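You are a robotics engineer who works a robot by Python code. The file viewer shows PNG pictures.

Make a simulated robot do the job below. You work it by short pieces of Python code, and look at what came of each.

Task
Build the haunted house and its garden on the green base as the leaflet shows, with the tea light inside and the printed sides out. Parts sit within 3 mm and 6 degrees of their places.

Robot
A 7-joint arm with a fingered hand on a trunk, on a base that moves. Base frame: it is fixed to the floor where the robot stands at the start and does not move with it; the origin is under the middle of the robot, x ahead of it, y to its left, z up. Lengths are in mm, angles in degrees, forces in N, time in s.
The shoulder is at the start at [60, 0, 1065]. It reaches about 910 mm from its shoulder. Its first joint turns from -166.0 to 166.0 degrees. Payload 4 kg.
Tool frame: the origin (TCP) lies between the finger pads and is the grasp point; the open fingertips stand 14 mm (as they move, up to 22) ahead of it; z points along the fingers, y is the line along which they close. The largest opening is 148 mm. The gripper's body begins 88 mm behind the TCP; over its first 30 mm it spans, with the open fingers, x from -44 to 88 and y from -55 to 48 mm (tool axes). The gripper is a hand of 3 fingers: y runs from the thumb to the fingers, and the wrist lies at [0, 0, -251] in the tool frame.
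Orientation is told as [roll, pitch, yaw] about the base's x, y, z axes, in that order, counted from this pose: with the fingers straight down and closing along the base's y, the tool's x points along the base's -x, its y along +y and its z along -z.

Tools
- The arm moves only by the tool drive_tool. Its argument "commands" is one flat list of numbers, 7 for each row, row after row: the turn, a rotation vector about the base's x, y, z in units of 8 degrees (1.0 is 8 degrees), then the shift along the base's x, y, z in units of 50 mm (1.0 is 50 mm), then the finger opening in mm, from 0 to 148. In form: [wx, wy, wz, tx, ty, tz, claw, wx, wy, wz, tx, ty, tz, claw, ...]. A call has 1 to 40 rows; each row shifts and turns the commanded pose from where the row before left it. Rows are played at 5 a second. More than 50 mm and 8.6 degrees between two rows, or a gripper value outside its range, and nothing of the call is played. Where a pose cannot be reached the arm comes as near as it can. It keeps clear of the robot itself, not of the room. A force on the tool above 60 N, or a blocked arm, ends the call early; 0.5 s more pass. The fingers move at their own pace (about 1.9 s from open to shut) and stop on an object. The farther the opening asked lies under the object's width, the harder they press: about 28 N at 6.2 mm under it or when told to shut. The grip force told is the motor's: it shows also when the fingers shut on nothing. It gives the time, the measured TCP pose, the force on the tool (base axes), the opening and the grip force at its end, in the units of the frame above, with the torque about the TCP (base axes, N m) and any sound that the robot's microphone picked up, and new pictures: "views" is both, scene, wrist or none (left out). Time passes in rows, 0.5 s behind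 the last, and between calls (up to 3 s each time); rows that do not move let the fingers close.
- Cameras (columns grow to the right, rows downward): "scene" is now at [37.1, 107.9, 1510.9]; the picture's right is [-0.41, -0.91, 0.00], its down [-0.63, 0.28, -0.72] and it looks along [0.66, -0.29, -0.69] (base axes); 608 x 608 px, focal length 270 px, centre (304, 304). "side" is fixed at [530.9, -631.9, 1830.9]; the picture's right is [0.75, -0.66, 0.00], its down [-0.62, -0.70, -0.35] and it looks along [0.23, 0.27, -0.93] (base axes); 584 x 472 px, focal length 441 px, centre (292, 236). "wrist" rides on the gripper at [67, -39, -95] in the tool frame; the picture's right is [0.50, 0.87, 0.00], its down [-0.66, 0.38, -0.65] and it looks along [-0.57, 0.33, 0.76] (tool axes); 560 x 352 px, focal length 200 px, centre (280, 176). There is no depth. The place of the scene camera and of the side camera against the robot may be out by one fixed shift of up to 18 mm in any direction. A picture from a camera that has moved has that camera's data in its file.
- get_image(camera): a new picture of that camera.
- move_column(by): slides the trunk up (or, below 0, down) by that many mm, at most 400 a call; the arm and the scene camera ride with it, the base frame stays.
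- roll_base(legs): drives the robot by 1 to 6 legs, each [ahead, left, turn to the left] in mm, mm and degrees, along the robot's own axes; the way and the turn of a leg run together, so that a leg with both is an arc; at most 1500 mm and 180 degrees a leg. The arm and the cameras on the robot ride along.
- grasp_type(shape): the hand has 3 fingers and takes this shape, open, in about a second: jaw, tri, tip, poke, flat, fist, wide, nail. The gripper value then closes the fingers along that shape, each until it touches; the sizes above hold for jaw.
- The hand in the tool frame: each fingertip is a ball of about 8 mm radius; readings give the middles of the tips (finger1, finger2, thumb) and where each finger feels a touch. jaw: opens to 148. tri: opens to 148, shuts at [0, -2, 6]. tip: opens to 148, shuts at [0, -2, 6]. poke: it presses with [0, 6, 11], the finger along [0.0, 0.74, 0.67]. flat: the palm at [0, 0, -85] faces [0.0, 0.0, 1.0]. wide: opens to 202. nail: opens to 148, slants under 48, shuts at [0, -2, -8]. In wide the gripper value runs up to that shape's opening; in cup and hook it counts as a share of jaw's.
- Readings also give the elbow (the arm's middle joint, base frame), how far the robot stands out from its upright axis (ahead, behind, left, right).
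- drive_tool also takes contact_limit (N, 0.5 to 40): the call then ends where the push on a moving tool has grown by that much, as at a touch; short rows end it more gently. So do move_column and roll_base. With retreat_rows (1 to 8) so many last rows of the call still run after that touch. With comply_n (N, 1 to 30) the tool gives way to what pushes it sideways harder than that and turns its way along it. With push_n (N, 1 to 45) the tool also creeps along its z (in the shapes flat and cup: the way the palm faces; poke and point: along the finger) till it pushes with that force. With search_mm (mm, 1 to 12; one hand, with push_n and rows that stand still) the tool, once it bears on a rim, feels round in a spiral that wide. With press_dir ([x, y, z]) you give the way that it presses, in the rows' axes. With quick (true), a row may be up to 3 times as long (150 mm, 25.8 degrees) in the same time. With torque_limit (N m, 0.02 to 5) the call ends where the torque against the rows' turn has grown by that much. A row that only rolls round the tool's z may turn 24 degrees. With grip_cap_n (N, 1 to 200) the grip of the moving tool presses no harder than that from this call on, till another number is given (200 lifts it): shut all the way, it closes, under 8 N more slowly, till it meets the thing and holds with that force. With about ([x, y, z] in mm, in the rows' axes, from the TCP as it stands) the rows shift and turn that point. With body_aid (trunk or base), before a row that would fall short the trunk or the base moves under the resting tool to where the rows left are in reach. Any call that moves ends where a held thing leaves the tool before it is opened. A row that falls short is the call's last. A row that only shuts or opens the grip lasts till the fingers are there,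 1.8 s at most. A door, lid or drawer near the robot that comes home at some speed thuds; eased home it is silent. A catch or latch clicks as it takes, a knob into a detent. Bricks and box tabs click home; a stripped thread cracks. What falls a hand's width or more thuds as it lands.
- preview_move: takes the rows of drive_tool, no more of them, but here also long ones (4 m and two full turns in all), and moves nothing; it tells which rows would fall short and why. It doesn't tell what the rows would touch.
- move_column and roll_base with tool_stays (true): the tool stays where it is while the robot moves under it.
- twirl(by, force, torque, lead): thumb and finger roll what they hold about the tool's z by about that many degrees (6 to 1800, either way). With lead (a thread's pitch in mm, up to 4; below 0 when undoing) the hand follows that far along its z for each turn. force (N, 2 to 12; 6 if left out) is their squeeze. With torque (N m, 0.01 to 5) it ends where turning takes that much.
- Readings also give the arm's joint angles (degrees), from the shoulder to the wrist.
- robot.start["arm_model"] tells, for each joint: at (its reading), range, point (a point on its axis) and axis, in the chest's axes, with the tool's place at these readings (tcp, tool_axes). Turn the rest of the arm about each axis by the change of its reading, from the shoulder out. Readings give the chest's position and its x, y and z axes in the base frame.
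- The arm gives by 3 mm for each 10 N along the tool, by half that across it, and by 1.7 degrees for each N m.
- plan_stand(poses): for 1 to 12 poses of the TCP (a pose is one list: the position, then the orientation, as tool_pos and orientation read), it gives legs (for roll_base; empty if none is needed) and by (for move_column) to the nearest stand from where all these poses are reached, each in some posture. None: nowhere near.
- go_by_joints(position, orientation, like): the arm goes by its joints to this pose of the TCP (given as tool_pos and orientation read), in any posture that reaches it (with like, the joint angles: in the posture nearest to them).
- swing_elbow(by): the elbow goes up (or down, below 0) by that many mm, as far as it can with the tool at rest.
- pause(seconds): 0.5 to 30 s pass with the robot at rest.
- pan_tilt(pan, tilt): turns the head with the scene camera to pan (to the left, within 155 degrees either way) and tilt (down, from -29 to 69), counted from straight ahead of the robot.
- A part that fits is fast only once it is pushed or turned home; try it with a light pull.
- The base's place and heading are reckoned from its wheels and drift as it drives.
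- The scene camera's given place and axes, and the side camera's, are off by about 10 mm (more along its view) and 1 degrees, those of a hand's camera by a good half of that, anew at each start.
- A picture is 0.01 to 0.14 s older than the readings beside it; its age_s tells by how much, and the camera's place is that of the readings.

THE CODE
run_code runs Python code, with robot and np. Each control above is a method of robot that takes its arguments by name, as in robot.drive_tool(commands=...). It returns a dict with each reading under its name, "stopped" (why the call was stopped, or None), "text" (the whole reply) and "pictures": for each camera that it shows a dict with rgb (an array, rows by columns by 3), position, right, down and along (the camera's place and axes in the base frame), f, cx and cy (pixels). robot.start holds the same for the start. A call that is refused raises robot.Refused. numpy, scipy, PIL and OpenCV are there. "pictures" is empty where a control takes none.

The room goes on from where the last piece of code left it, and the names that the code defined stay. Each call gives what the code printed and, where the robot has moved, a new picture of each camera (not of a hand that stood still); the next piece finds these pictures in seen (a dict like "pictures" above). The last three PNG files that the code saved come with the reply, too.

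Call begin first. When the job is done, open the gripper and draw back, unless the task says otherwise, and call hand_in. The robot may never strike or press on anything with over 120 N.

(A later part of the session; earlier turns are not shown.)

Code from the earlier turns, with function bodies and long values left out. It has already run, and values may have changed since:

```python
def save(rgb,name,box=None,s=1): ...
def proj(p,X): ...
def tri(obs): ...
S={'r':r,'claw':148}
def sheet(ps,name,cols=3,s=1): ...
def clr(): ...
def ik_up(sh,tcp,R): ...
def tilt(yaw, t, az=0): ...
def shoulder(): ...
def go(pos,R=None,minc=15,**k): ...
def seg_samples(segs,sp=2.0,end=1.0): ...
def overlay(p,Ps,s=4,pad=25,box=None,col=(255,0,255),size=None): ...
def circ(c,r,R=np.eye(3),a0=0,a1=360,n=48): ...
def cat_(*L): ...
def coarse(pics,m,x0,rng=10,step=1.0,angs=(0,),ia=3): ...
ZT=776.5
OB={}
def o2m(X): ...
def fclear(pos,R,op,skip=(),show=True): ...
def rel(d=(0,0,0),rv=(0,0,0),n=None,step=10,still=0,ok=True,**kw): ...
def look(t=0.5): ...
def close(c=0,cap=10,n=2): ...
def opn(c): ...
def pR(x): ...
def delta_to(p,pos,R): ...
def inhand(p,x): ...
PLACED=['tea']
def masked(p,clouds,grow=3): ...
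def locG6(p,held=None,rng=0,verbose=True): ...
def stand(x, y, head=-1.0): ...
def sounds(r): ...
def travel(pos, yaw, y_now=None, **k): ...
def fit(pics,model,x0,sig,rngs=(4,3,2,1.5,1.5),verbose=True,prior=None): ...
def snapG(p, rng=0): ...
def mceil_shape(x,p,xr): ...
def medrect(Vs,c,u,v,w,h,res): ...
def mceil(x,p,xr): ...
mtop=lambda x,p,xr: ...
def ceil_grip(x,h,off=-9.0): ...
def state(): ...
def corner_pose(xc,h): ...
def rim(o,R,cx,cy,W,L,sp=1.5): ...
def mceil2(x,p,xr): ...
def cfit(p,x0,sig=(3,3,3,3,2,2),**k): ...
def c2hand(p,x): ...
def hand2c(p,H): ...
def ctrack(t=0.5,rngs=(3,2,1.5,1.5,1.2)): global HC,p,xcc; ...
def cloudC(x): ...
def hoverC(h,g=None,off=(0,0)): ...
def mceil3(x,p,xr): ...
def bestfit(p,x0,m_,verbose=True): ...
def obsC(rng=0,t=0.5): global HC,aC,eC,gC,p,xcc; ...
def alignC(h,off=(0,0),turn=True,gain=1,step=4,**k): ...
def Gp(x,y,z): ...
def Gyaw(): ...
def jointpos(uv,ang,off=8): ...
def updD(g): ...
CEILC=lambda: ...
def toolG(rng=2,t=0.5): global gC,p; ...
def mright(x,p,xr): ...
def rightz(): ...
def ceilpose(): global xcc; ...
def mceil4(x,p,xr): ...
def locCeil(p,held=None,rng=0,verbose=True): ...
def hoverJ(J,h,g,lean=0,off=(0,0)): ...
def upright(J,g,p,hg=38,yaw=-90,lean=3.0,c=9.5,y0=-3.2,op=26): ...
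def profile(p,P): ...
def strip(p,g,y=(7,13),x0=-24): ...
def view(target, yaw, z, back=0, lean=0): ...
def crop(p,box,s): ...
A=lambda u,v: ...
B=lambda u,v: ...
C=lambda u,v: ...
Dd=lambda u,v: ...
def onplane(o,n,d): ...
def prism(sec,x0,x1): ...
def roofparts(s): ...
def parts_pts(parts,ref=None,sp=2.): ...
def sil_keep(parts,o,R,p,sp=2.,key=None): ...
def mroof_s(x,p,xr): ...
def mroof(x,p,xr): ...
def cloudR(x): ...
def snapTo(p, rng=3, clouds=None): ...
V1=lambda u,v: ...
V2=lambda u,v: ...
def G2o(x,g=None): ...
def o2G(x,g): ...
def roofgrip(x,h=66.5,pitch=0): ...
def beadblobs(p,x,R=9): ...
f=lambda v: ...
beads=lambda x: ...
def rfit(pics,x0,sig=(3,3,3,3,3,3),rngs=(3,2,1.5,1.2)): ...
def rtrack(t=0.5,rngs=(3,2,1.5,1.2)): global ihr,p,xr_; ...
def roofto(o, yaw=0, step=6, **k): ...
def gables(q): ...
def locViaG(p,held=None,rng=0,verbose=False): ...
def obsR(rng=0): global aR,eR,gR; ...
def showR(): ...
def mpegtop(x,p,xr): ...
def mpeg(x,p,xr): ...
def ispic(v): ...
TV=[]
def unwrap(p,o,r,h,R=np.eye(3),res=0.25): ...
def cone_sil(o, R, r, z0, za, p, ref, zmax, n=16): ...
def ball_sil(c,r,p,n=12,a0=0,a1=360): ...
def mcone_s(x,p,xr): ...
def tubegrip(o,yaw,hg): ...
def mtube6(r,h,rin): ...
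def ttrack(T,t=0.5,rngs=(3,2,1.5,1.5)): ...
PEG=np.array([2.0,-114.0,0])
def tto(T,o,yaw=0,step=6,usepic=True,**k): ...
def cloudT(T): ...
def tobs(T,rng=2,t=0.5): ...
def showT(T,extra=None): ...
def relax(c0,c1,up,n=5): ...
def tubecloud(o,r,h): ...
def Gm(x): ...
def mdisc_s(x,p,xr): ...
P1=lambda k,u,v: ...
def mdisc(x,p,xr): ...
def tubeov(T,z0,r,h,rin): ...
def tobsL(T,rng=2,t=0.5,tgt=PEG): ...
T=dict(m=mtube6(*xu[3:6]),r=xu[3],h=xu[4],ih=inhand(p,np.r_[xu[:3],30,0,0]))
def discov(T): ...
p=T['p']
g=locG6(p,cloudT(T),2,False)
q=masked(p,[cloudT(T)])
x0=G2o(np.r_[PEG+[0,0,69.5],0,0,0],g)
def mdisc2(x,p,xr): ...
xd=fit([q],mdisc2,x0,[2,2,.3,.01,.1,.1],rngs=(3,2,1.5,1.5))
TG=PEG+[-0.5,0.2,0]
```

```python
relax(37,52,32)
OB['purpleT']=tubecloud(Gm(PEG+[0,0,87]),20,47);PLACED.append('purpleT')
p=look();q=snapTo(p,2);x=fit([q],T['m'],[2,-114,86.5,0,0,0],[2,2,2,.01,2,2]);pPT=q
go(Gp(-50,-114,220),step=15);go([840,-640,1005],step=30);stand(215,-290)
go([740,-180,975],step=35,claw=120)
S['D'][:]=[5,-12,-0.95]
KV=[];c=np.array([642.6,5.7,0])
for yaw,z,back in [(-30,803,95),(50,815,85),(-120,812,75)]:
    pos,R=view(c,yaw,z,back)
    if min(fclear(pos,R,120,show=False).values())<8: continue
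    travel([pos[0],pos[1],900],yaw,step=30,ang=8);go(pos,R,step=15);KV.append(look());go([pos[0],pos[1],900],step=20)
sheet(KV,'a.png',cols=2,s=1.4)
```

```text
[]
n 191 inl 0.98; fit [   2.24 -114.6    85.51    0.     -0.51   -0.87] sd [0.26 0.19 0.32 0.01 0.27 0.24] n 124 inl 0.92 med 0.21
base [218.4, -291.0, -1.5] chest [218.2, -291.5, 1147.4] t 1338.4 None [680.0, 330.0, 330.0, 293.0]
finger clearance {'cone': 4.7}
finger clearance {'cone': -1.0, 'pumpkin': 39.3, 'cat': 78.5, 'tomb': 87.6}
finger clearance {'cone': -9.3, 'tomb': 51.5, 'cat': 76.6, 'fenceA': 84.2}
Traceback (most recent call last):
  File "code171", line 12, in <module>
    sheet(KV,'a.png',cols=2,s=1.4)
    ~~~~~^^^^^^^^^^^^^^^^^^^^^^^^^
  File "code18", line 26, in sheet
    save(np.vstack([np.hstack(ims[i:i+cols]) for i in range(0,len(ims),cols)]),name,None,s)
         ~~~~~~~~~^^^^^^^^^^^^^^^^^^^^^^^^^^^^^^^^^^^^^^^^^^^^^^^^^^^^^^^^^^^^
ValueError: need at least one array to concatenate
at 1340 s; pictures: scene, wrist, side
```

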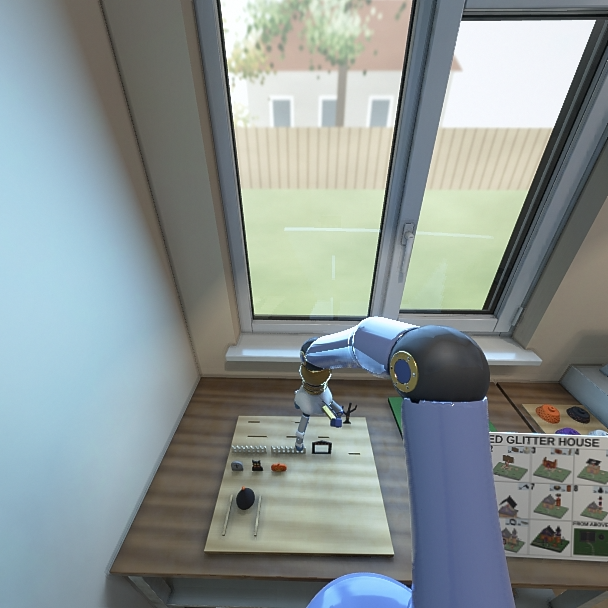

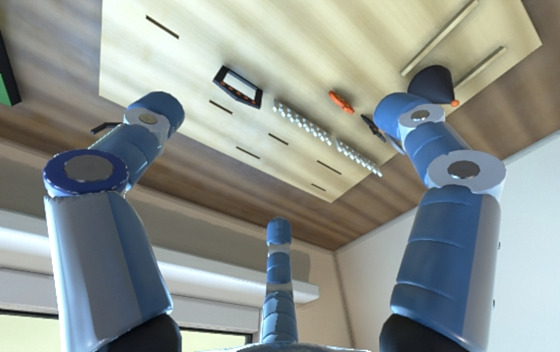

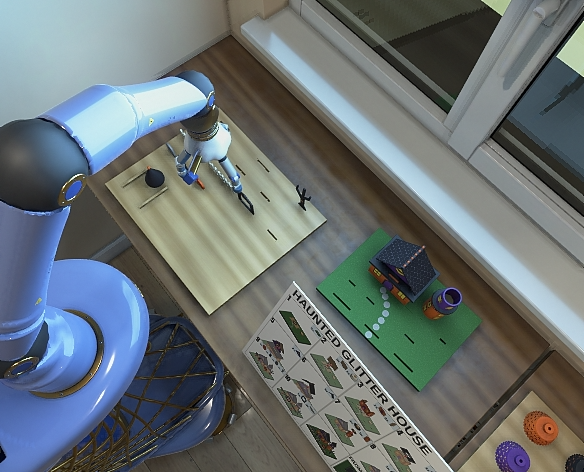

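```python
KV=[];opn(100)
travel([625,-130,900],45,step=30,ang=8)
for pos,R in [([625,-125,800],tilt(45,0)),([612,-105,822],tilt(45,28,75))]:
    pos=np.array(pos,float)
    if min(list(fclear(pos,R,100).values())+[99])<8: continue
    go(pos+[0,0,30],R,step=20,ang=6);go(pos,R,step=10);KV.append(look());print(clr())
go([625,-125,880],tilt(45,0),step=15,ang=6)
ims=[]
for q in KV:
    uv=proj(q,np.array([[642.6,5.7,810]]))[0];ims.append(crop(q,[int(uv[0])-45,int(uv[1])-45,int(uv[0])+45,int(uv[1])+45],8))
sheet(ims,'a.png',2)
```

```text
finger clearance {'cone': 47.8, 'pumpkin': 75.4, 'cat': 81.4}
{'upper': 353, 'fore': 311, 'hand': 298, 'cam': 233}
finger clearance {'cone': 51.3, 'pumpkin': 70.1, 'cat': 96.2}
{'upper': 321, 'fore': 235, 'hand': 236, 'cam': 216}
at 1351 s; pictures: scene, wrist, side, a.png
```

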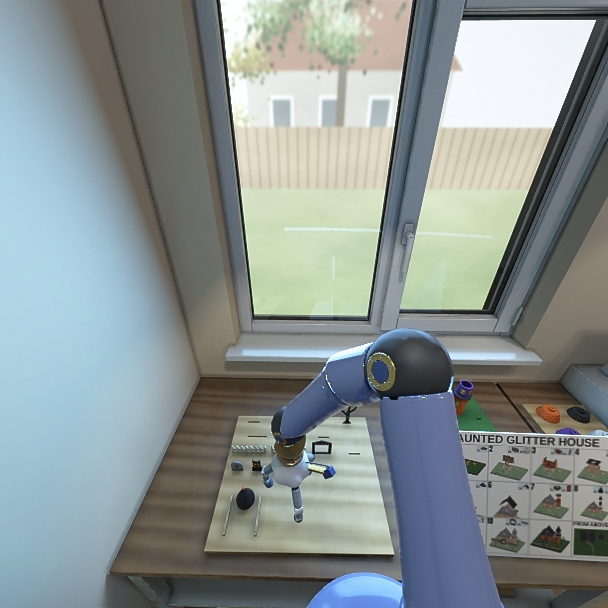

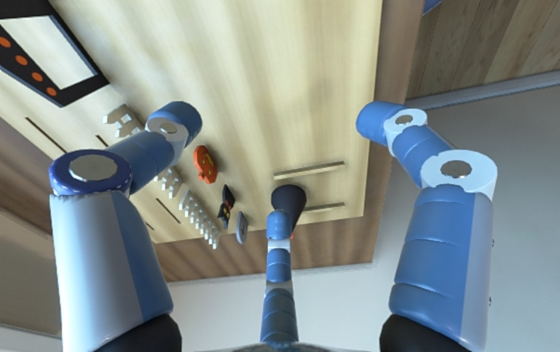

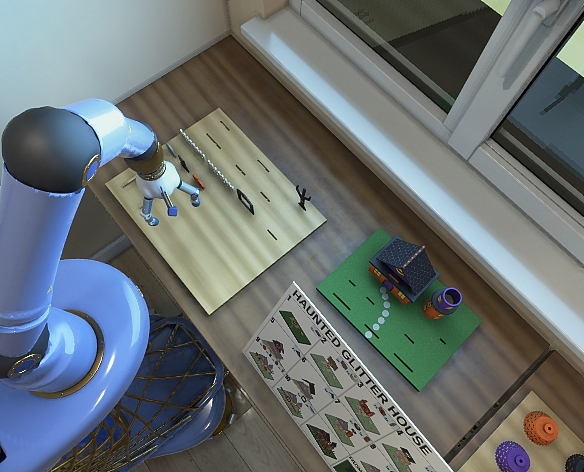

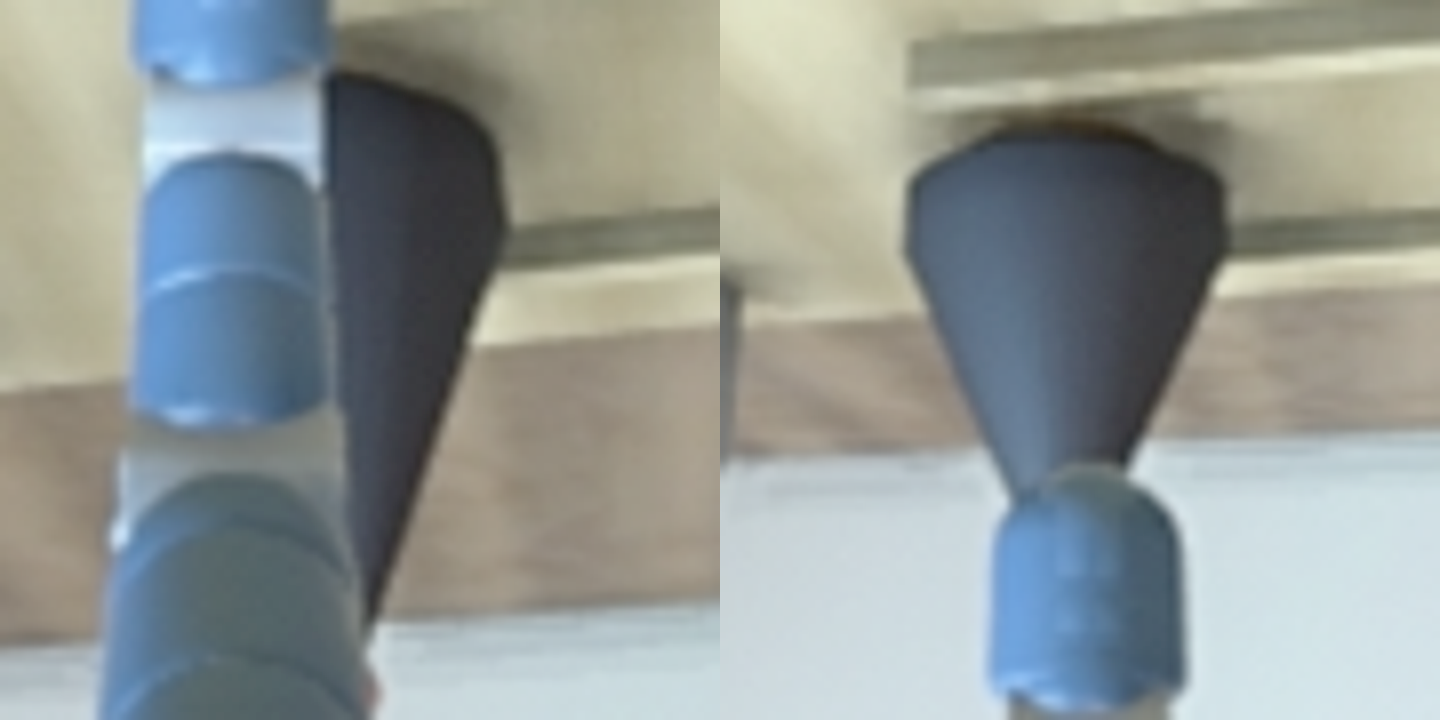

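```python
def cone_pts(o,R,s,p):
    r,z0,z1,za,zb,rb=s;u=R[:,2];L,(a0,a1)=cone_sil(o,R,r,z1,za,p,None,z1+0.8*(za-z1),14)
    c=R.T@(p['position']-o);az=np.degrees(np.arctan2(c[1],c[0]));ha=np.degrees(np.arccos(r/np.hypot(c[0],c[1])))
    L.append(circ(o+u*z0,r,R,az-ha+3,az+ha-3,30))
    for sg in (-1,1):
        e=R@[np.cos(np.radians(az+sg*ha)),np.sin(np.radians(az+sg*ha)),0]*r;L.append(seg_samples([(o+e+u*z0,o+e+u*z1,4)])[:2])
        hc=(a1-az) if a1-az<180 else 360-(a1-az)
        L.append(circ(o+u*z1,r,R,az+sg*(ha+1),az+sg*max(abs(hc),ha+2),6))
    L.append(ball_sil(o+u*zb,rb,p,10,-20,200));return cat_(*L)
KA=TV[1:]+KV
def mcone_a(x,p,xr):
    i=[q is p for q in KA].index(True);return cone_pts(np.array(x[:3])+x[9+3*i:12+3*i],np.eye(3),x[3:9],p)
ball=tri([(TV[1],(1112-784)/1.4,216/1.4),(TV[2],458/1.4,(696-493)/1.4),(TV[3],(1172-784)/1.4,(650-493)/1.4)]);print(ball)
offs=[]
for q in KA:
    m0=lambda x,p,xr:cone_pts(np.array(x[:3]),np.eye(3),[23.5,8,18,72,ball[0][2]-ZT,3.5],p)
    offs+=list(coarse([q],m0,np.r_[ball[0][:2],ZT,0],4,0.5)[:3]-np.r_[ball[0][:2],ZT])
x0=np.r_[ball[0][:2],ZT,23.5,8,18,72,ball[0][2]-ZT,3.5,offs];pr=x0.copy();pr[9:]=0
xk=fit(KA,mcone_a,x0,np.r_[3,3,.01,2,4,4,5,3,1,[1,1,.4]*len(KA)],rngs=(3,3,2,1.5,1.5),verbose=False,prior=pr);print(xk[:9],xk[9:].reshape(-1,3),fit.info['inl'],fit.info['sd'][:9])
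sheet([overlay(q,mcone_a(xk,q,xk)[0],size=(480,480),pad=8) for q in KA],'b.png',3)
```

```text
(array([642.57,   3.55, 844.68]), [0.3, 0.7, 0.7])
[643.43   3.15 776.5   24.81   8.61  17.63  71.74  69.53   3.8 ] [[-1.4   0.12  0.15]
 [-0.44  0.13 -0.15]
 [-1.63  0.38  0.06]
 [ 2.39 -0.2  -0.02]
 [ 1.18 -0.48 -0.01]] 0.9036827195467422 [0.45 0.54 0.01 0.1  0.49 0.55 0.49 0.51 0.13]
at 1351 s; pictures: b.png
```

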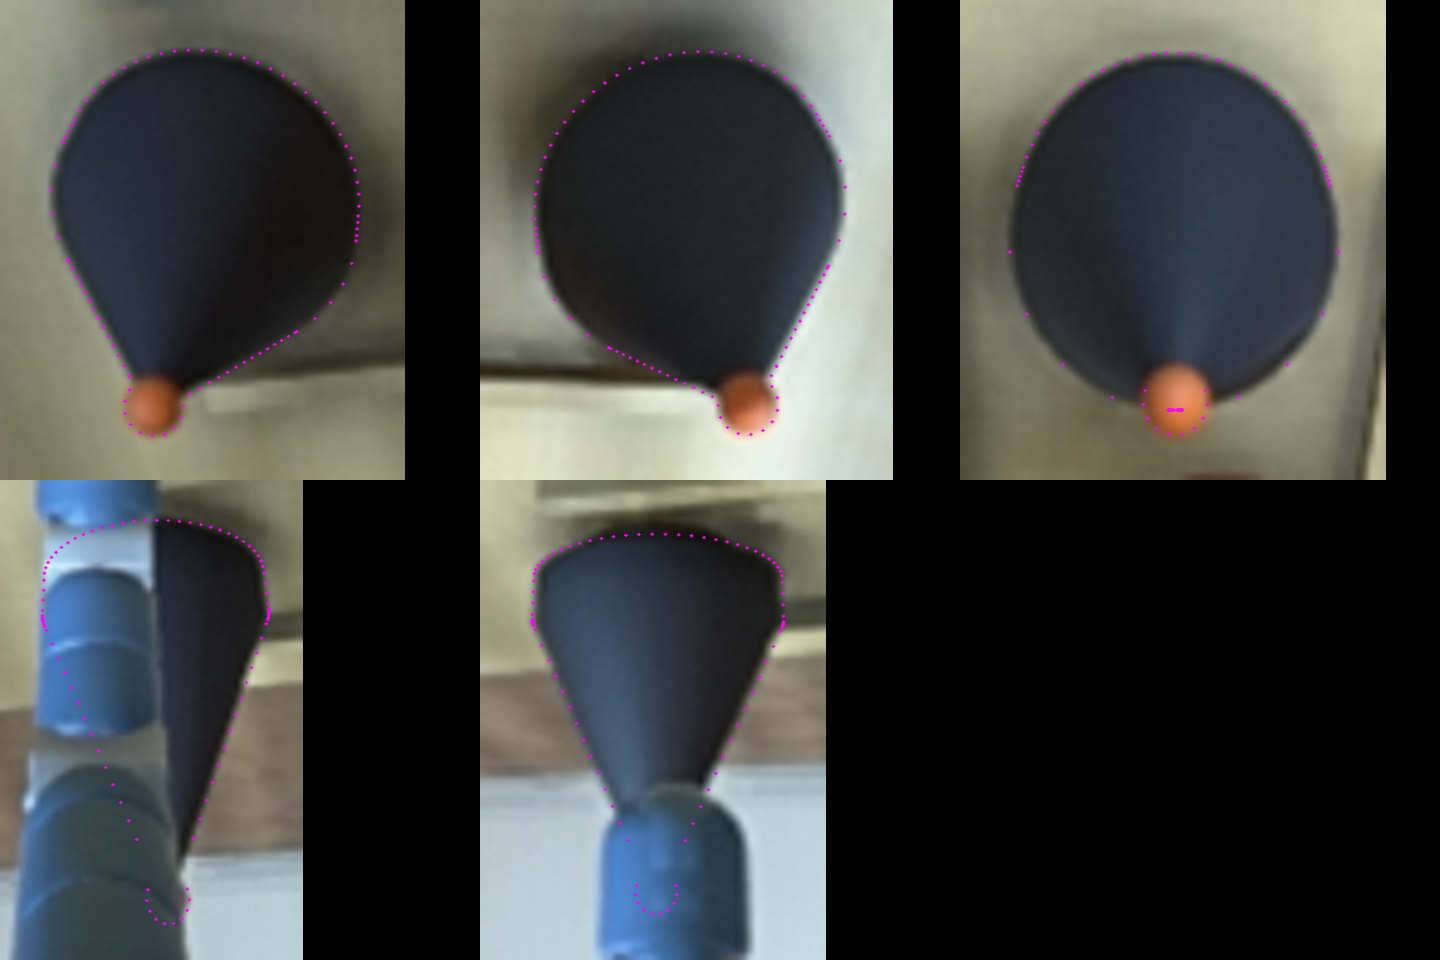

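```python
KS=xk[3:9].copy()
def mcone(x,p,xr): return cone_pts(np.array(x[:3]),pR(x),KS,p)
xk6=np.r_[xk[:2]+[1.5,0],ZT,30,0,0]
pos,R=tubegrip(xk6,29,10.3);fclear(pos,R,60,skip=('cone',))
go([pos[0],pos[1]-40,905],R,step=25,claw=60);go([pos[0],pos[1],900],step=15);go(pos+[0,0,35],step=10)
p=look();xk6=coarse([p],mcone,xk6,4,0.5);xk6=fit([p],mcone,xk6,[3,3,.3,.01,.1,.1],rngs=(3,2,1.5,1.5))
tips=[circ(np.r_[xk6[:2],ZT+6]+38*np.array([np.cos(a),np.sin(a),0]),7,n=24)[0] for a in np.radians([59,179,299])]
save(overlay(p,[mcone(xk6,p,xk6)[0]]+tips,s=5,box=[170,50,390,240],col=(0,255,255)),'a.png')
q=TV[3];x=np.r_[xk[:2]+xk[15:17],ZT];tips=[circ(x+[0,0,6]+38*np.array([np.cos(a),np.sin(a),0]),7,n=24)[0] for a in np.radians([59,179,299])]
save(overlay(q,tips,s=7,box=[215,40,340,170],col=(0,255,255)),'b.png')
```

```text
finger clearance {'tomb': 46.4, 'cat': 47.0, 'pumpkin': 47.0, 'fenceB': 99.4}
fit [645.23   2.5  776.62  30.     0.01   0.01] sd [0.1  0.12 0.21 0.01 0.1  0.09] n 81 inl 0.98 med 0.06
at 1355 s; pictures: scene, wrist, side, a.png, b.png
```

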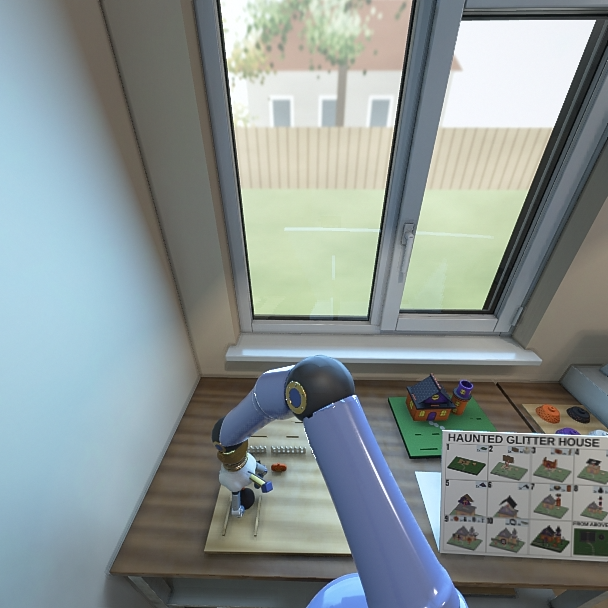

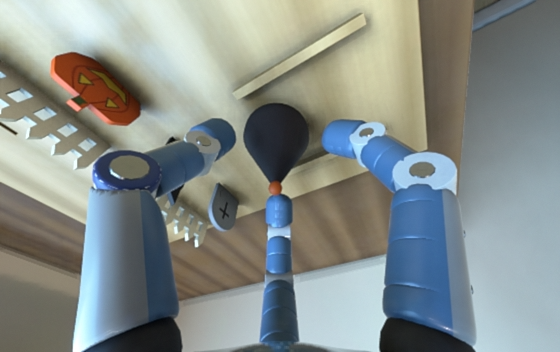

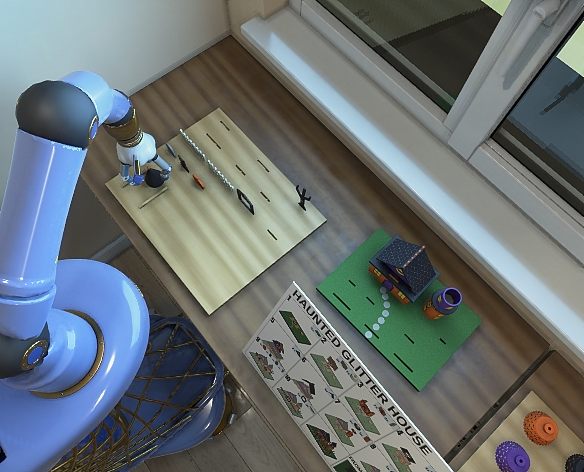

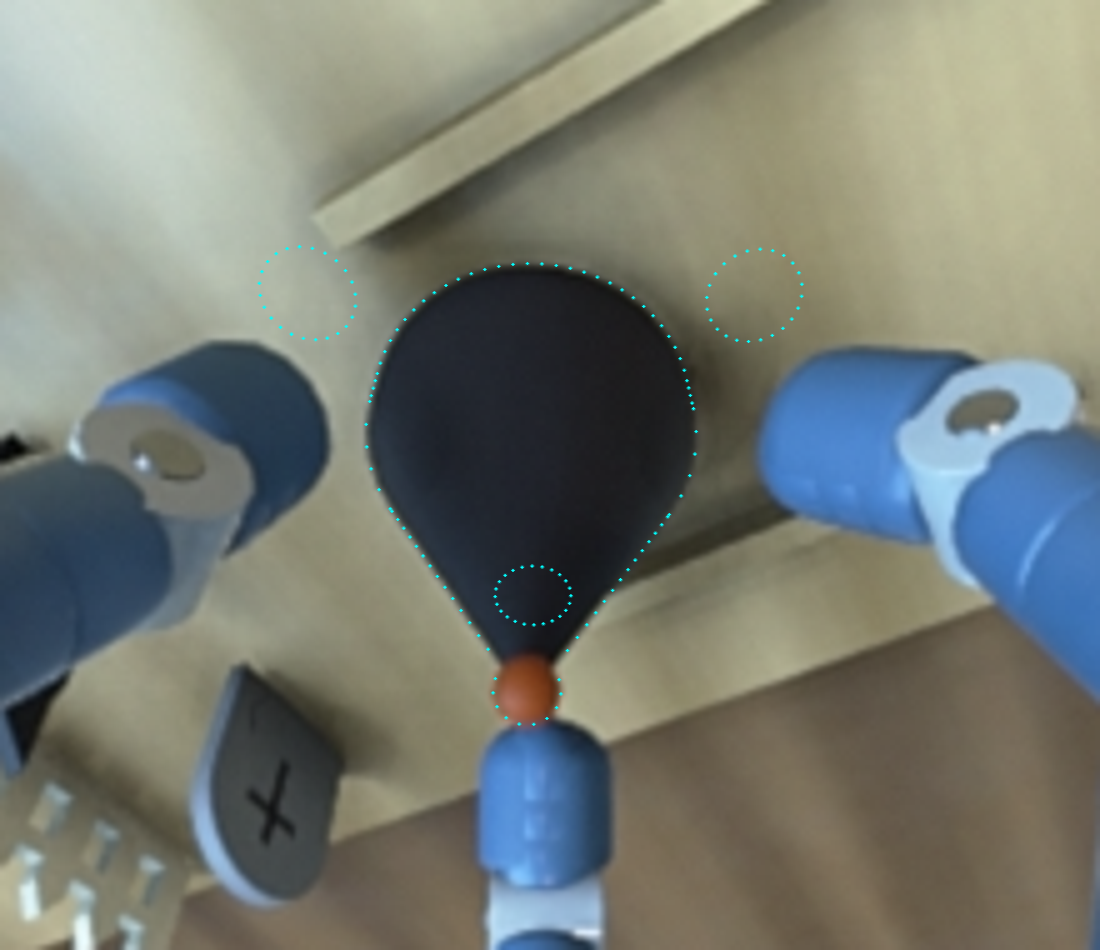

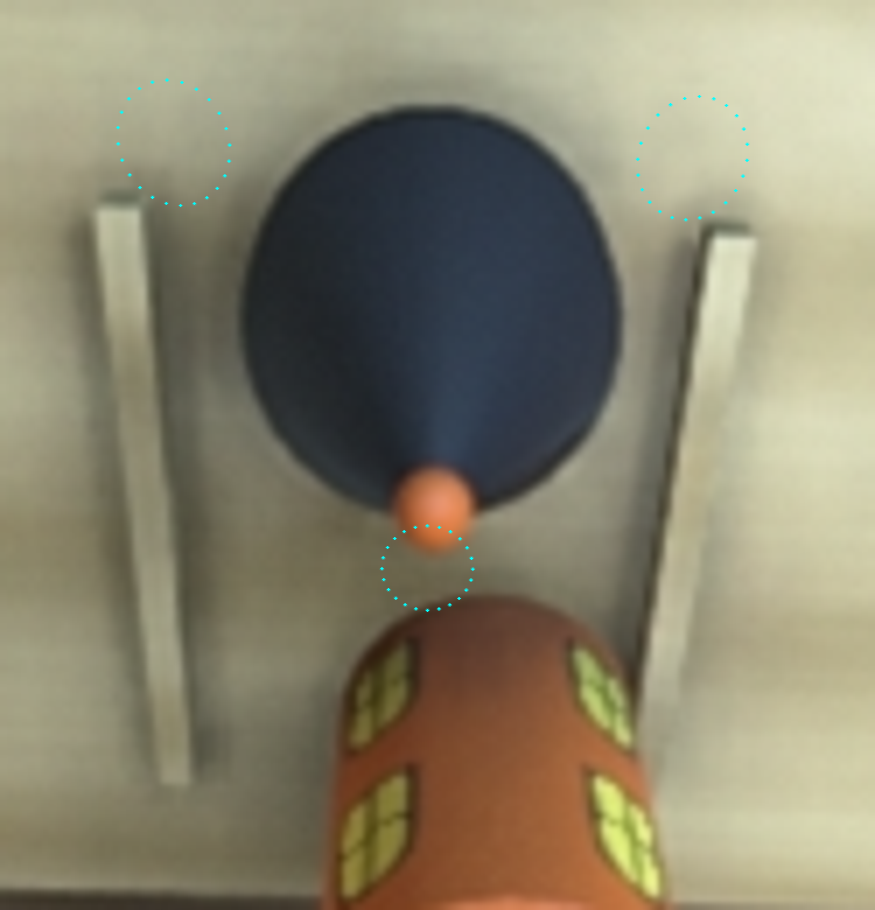

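```python
opn(57);HK=10.3
d,rv=delta_to(p,*tubegrip(xk6,29,HK));print(d);rel([d[0]+0.3,d[1],d[2]+14],rv,step=4)
p=look();xk6=fit([p],mcone,xk6,[3,3,.3,.01,.1,.1],rngs=(4,3,2,1.5,1.5));d,rv=delta_to(p,*tubegrip(xk6,29,HK));print(d)
rel([d[0]*.8,d[1]*.8,0]);rel([0,0,d[2]],step=1.5,contact_limit=2);p=look();state()
xk6=fit([p],mcone,xk6,[3,3,.3,.01,.1,.1],rngs=(4,3,2,1.5,1.5));d,rv=delta_to(p,*tubegrip(xk6,29,HK));print(d)
T=dict(m=mcone,r=25,h=73,ih=inhand(p,xk6))
if abs(d[2])<1.6:
    close(0,8);ttrack(T);rel([0,0,10],step=2,contact_limit=4);ttrack(T);rel([-12,0,0],n=2);rel([12,0,0],n=2);ttrack(T,3);state()
p=T.get('p',p);x=T.get('x',xk6);save(overlay(p,T['m'](x,p,x)[0],s=5,box=[180,80,380,290],col=(0,255,255)),'a.png')
```

```text
[  2.17  -1.12 -35.44]
fit [644.77   4.09 777.    30.     0.01  -0.  ] sd [0.1  0.12 0.21 0.01 0.1  0.1 ] n 65 inl 0.95 med 0.11
[ -0.19   0.48 -13.84]
open 55.0 gf 0.1 tips [[30.3, 18.2, 6.3], [-31.8, 17.1, 5.8], [0.2, -36.3, 6.1]] [] F [0.12, -0.18, -0.11] []
fit [645.19   4.16 776.76  30.     0.01   0.01] sd [0.09 0.11 0.17 0.01 0.1  0.09] n 69 inl 0.94 med 0.09
[-0.5  -0.58  0.21]
open 45.4 gf 7.8 tips [[26.0, 15.4, 6.1], [-25.8, 15.7, 5.2], [-0.3, -28.9, 6.6]] F [0.12, 0.11, 0.11] ['touch: [[21.0, 12.8, 6.5], [-21.3, 12.8, 3.9], [-0.5, -24.2, 6.1]]']
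part [645.67   5.53 777.58  30.    -0.07  -0.29] in hand [-0.32  0.73 15.18] up [-0.04  0.16] inl 1.00 n 47
part [645.28   3.82 786.29  30.12  -0.38  -0.09] in hand [-0.44  0.8  15.16] up [ 0.2  -0.02] inl 0.96 n 50
part [645.45   3.83 786.33  30.12  -0.75  -0.44] in hand [-0.47  1.13 15.22] up [0.58 0.32] inl 0.98 n 48
open 45.1 gf 7.6 tips [[26.0, 15.2, 6.1], [-26.6, 16.4, 4.5], [-0.3, -28.9, 6.6]] ['touch: [[20.9, 13.8, 6.1], [-20.4, 14.1, 5.2], [0.1, -22.8, 6.6]]'] F [0.01, -0.02, -0.11] []
at 1370 s; pictures: scene, wrist, side, a.png
```

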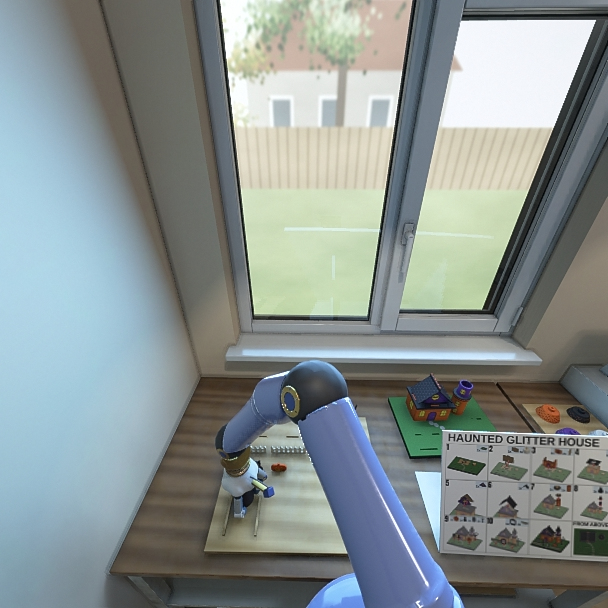

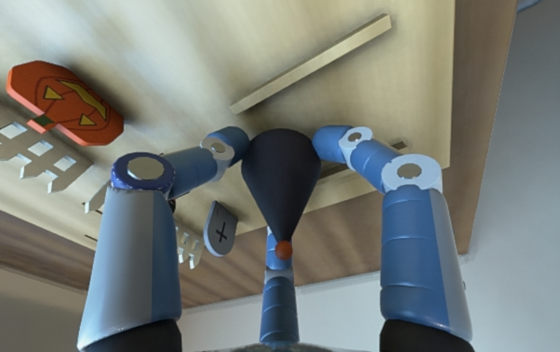

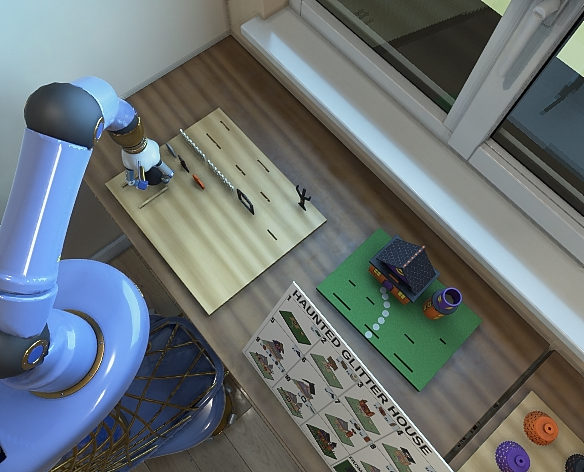

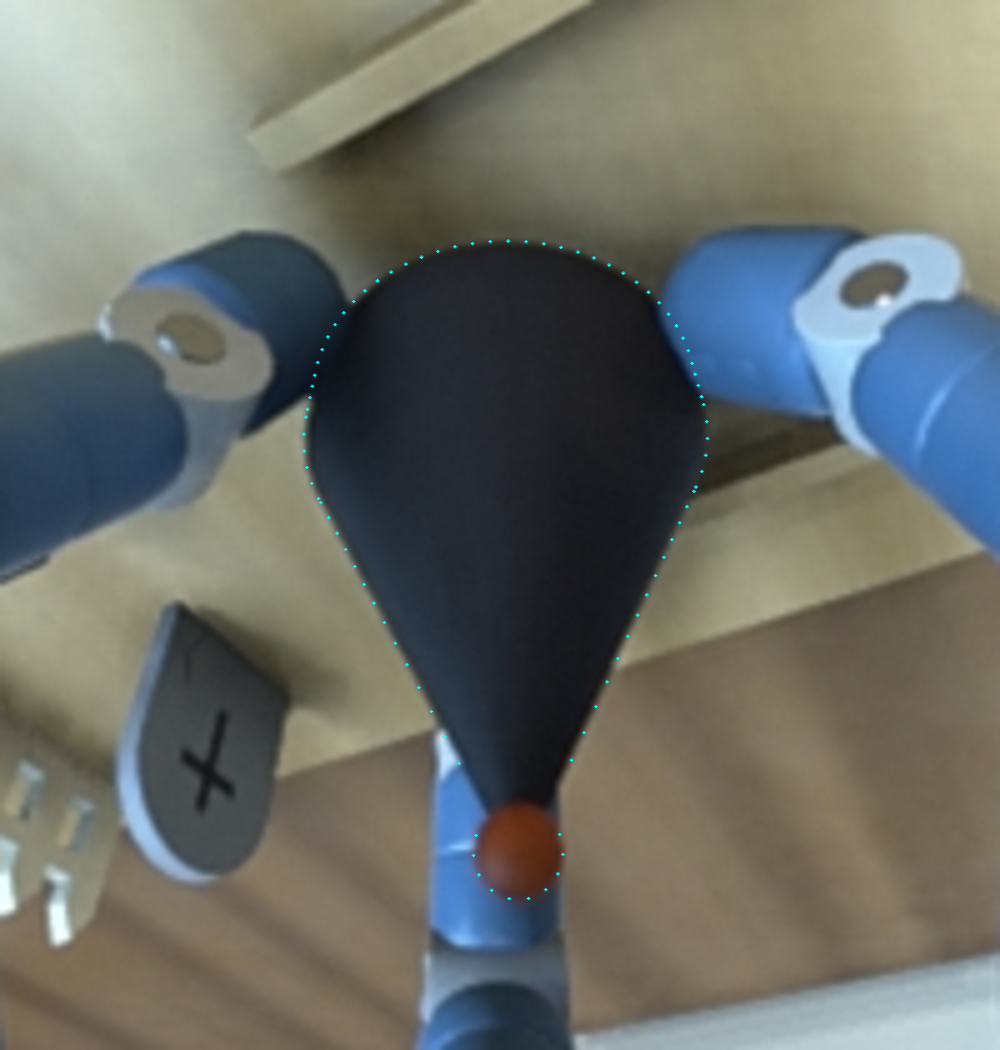

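```python
del OB['cone']
def okK(): 
    ttrack(T,rngs=(5,4,3,2,1.5,1.5));z=T['ih'][0][2];u=np.degrees(np.hypot(*T['ih'][1][:2,2]));assert z<18.5 and u<5,(z,u)
rel([0,0,35],step=8);go([630,-170,830],tilt(0,0),step=15);okK()
go([660,-300,835],step=18);okK()
go([700,-320,930],step=18);go([838,-310,985],step=18);okK();state()
```

```text
part [ 629.85 -171.46  814.84    0.92   -0.35    0.58] in hand [-0.63  1.15 15.37] up [ 0.35 -0.41] inl 1.00 n 50
part [ 658.5  -300.08  818.41    0.84   -0.27    0.54] in hand [-0.61  1.17 15.42] up [ 0.16 -0.39] inl 1.00 n 50
part [ 836.7  -309.4   968.17    0.94    0.03    0.52] in hand [-0.46  0.97 15.1 ] up [-0.1  -0.39] inl 0.96 n 49
open 44.5 gf 7.9 tips [[26.0, 15.2, 6.1], [-26.9, 14.9, 5.0], [-0.3, -28.9, 6.6]] ['touch: [[21.7, 13.0, 6.2], [-22.1, 14.1, 5.1], [0.1, -24.8, 6.1]]'] F [-0.12, 0.23, -0.78] []
at 1382 s; pictures: scene, wrist, side
```

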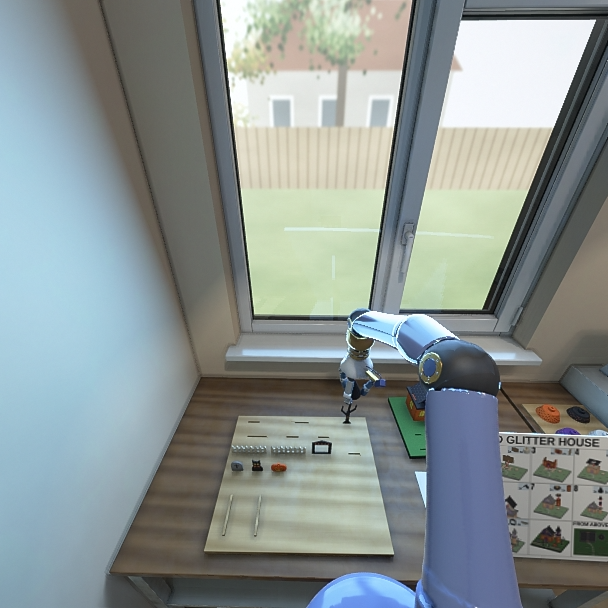

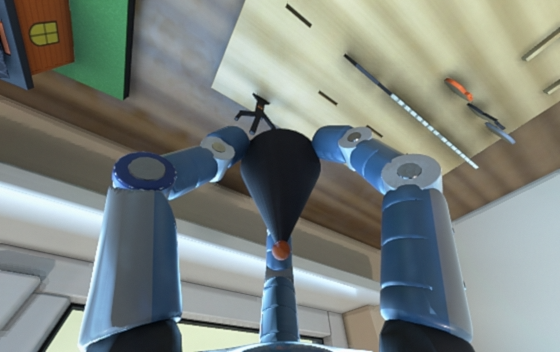

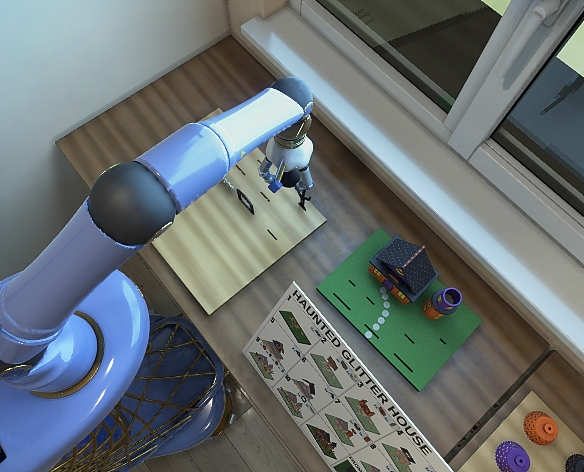

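```python
stand(227,-660);okK();T['ih']=(np.array([-0.55,1.1,15.3]),T['ih'][1])
S['D'][:]=[0,-15,-0.95]
go(Gp(-40,-116,200),step=12);tobsL(T,12)
tto(T,PEG+[0,0,150],step=8);tobsL(T)
def purov(T): x=G2o(np.r_[PEG+[0,0,86.3],0,0,0],T['g']);return mtube6(19.6,46.8,16.75)(x,T['p'],x)[0]
showT(T,[purov(T)])
```

```text
base [221.3, -656.0, -1.7] chest [219.5, -655.7, 1147.9] t 1384.2 None [684.0, 325.0, 330.0, 303.0]
base [221.4, -655.7, -1.7] chest [219.7, -655.8, 1147.9] t 1386.1 stopped in leg 1: the robot was blocked (the scanner: something stands in the base's way); the commanded pose is now the measured one [685.0, 325.0, 329.0, 303.0]
t: 1386.1
tool_pos: [839.7, -675.8, 984.2]
orientation: [0.1, -0.1, -0.2]
force: [-0.5, -0.3, 0.0]
torque: [0.01, 0.0, 0.0]
opening: 44.5
finger_force: 8.0
shape: tri
fingertips: [[26.0, 15.2, 6.1], [-25.6, 16.2, 5.6], [-0.3, -28.9, 6.6]]
touch: [[21.7, 14.1, 5.8], [-20.5, 14.4, 5.2], [-0.2, -23.8, 5.9]]
joint angles: [16.9, 47.3, 28.7, 75.5, -23.2, 62.9, -77.2]
elbow: [539.0, -726.3, 1352.7]
trunk travel left (down, up): [-583.0, 7.0]
robot x, y, heading: [221.4, -655.7, -1.7]
stands out: [685.0, 325.0, 329.0, 303.0]
chest position: [219.7, -655.8, 1147.9]
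chest axes: [[0.9995, -0.0312, -0.0001], [0.0312, 0.9995, 0.0], [0.0001, 0.0, 1.0]]
head pan, tilt: [0.0, 29.9]
stops so far: 2
stopped in leg 1: the robot was blocked (the scanner: something stands in the base's way); the commanded pose is now the measured one
Traceback (most recent call last):
  File "code177", line 1, in <module>
    stand(227,-660);okK();T['ih']=(np.array([-0.55,1.1,15.3]),T['ih'][1])
    ~~~~~^^^^^^^^^^
  File "code54", line 12, in stand
    if l[0]>3.5 or l[0]<-5: roll([[l[0],0,0]])
                            ~~~~^^^^^^^^^^^^^^
  File "code30", line 13, in roll
    if r['stopped']: print(r['text']);raise Short()
                                      ^^^^^^^^^^^^^
Short
at 1386 s; pictures: scene, wrist, side
```

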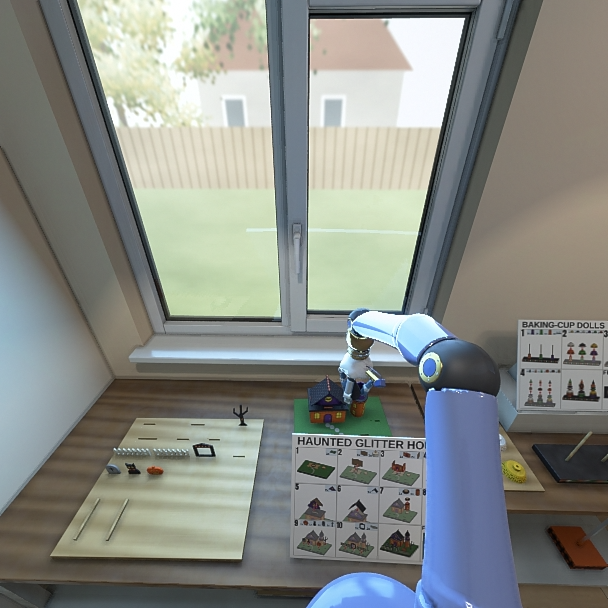

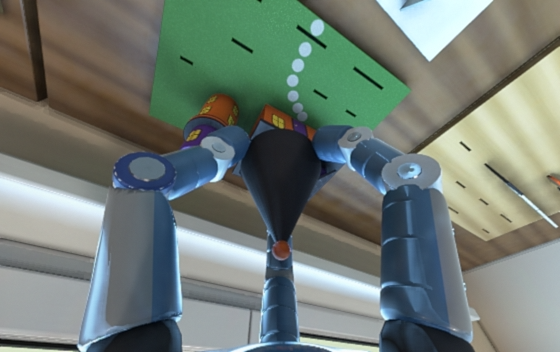

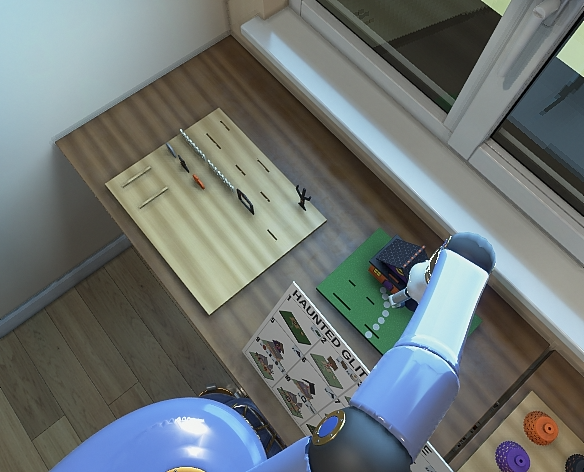

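```python
okK();T['ih']=(np.array([-0.55,1.1,15.3]),T['ih'][1])
S['D'][:]=[-2,-15,-0.95];tobsL(T,14);print(S['D'],o2m(S['r']['chest position']))
print(ik_up(shoulder(),Gp(2,-114,165),tilt(0,0))[2])
go(Gp(-40,-116,195),step=12);tobsL(T,4)
tto(T,PEG+[0,0,150],step=8);tobsL(T)
def purov(T): x=G2o(np.r_[PEG+[0,0,86.3],0,0,0],T['g']);return mtube6(19.6,46.8,16.75)(x,T['p'],x)[0]
showT(T,[purov(T)])
```

```text
part [ 838.24 -673.46  968.9     0.8     0.14    0.89] in hand [-0.46  1.33 14.92] up [-0.19 -0.78] inl 0.86 n 51
  rel peg [-86.41  52.33 188.48   0.17   0.18   0.88] G n 286 inl 0.99 F [-0.41, -0.35, -0.36]
[  1.09 -15.99  -1.22] [ 223.86 -653.21 1147.9 ]
651.1074775481688
  rel peg [-43.75  -0.73 180.8    0.17   0.18   0.94] G n 288 inl 0.98 F [-0.2, -0.16, -0.28]
  rel peg [ -0.32   0.15 151.68   0.12  -0.18  -0.03] G n 199 inl 0.98 F [-0.03, -0.38, -0.55]
at 1392 s; pictures: scene, wrist, side, a.png
```

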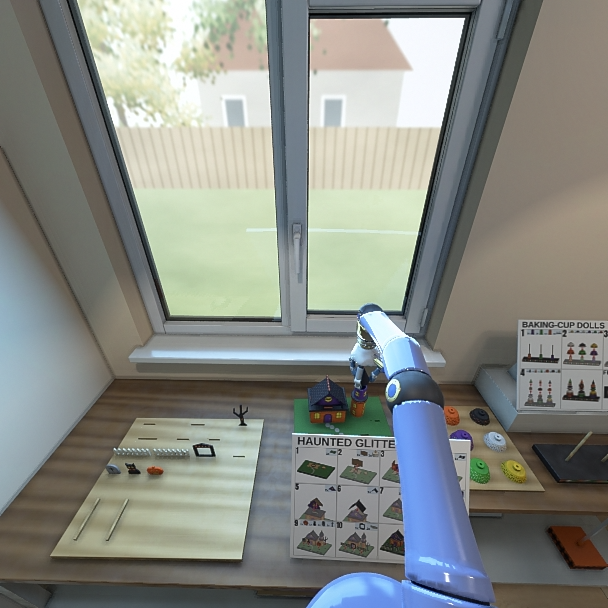

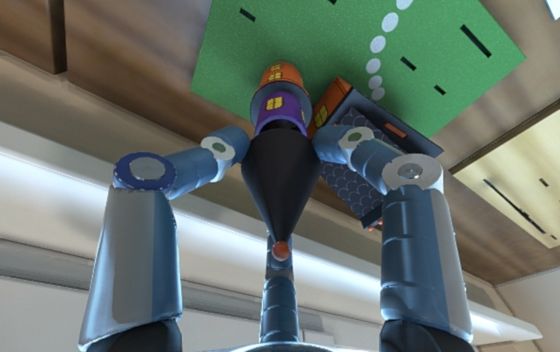

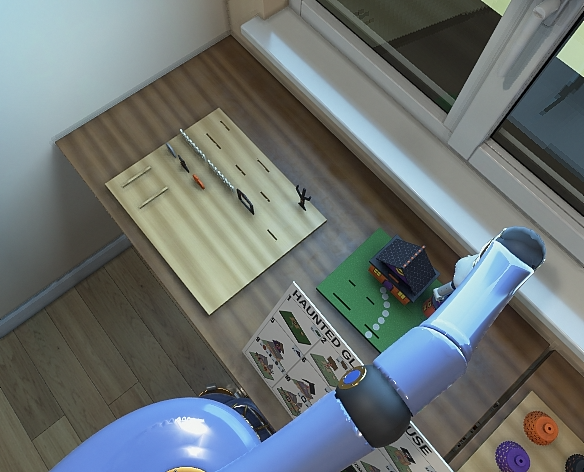

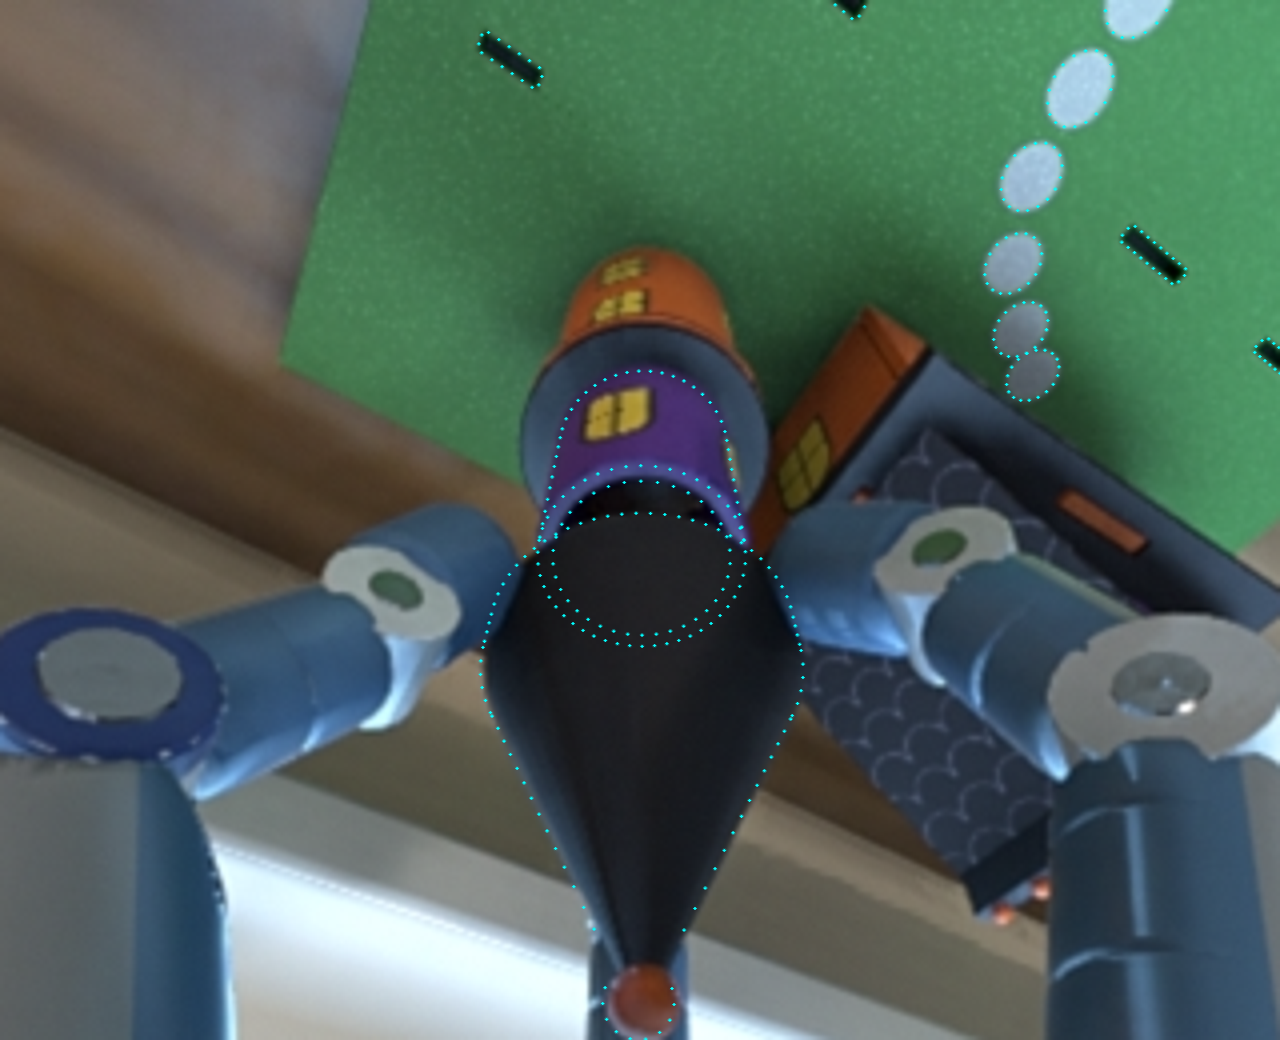

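```python
tto(T,PEG+[-0.1,0,137.5],step=3);tobsL(T)
if np.hypot(*T['e'][:2])>0.7: tto(T,PEG+[-0.1,0,136.5],step=3);tobsL(T)
r=rel([0,0,-8],step=0.7,contact_limit=1.2);tobsL(T)
if T['e'][2]<130.5:
    r=rel([0,0,-7],step=0.6,contact_limit=1.8);print(sounds(r));tobsL(T)
state();showT(T,[purov(T)])
```

```text
rel peg [  1.33   0.49 138.18   0.13  -0.11  -0.03] G n 195 inl 0.98 F [-0.02, 0.1, -0.14]
  rel peg [ -0.43   0.2  138.06  -0.38   0.31   0.05] G n 200 inl 0.99 F [-0.08, -0.05, -0.31]
  rel peg [  0.11   0.3  129.4   -0.38   0.34   0.04] G n 198 inl 1.00 F [0.06, -0.15, -0.09]
STOP stopped in row 11: the force on the tool changed by as much as was asked; the commanded pose now lies on the row's line, as far along as the tool got
[]
  rel peg [  0.04   0.56 124.55  -0.37   0.36   0.02] G n 200 inl 0.98 F [-0.17, 0.18, 1.2]
open 44.5 gf 8.4 tips [[25.8, 15.6, 6.2], [-26.3, 16.3, 5.1], [-0.3, -28.9, 6.6]] ['touch: [[20.8, 15.1, 6.3], [-20.8, 14.1, 5.2], [0.0, -22.7, 6.0]]'] F [-0.17, 0.18, 1.2] []
at 1402 s; pictures: scene, wrist, side, a.png
```

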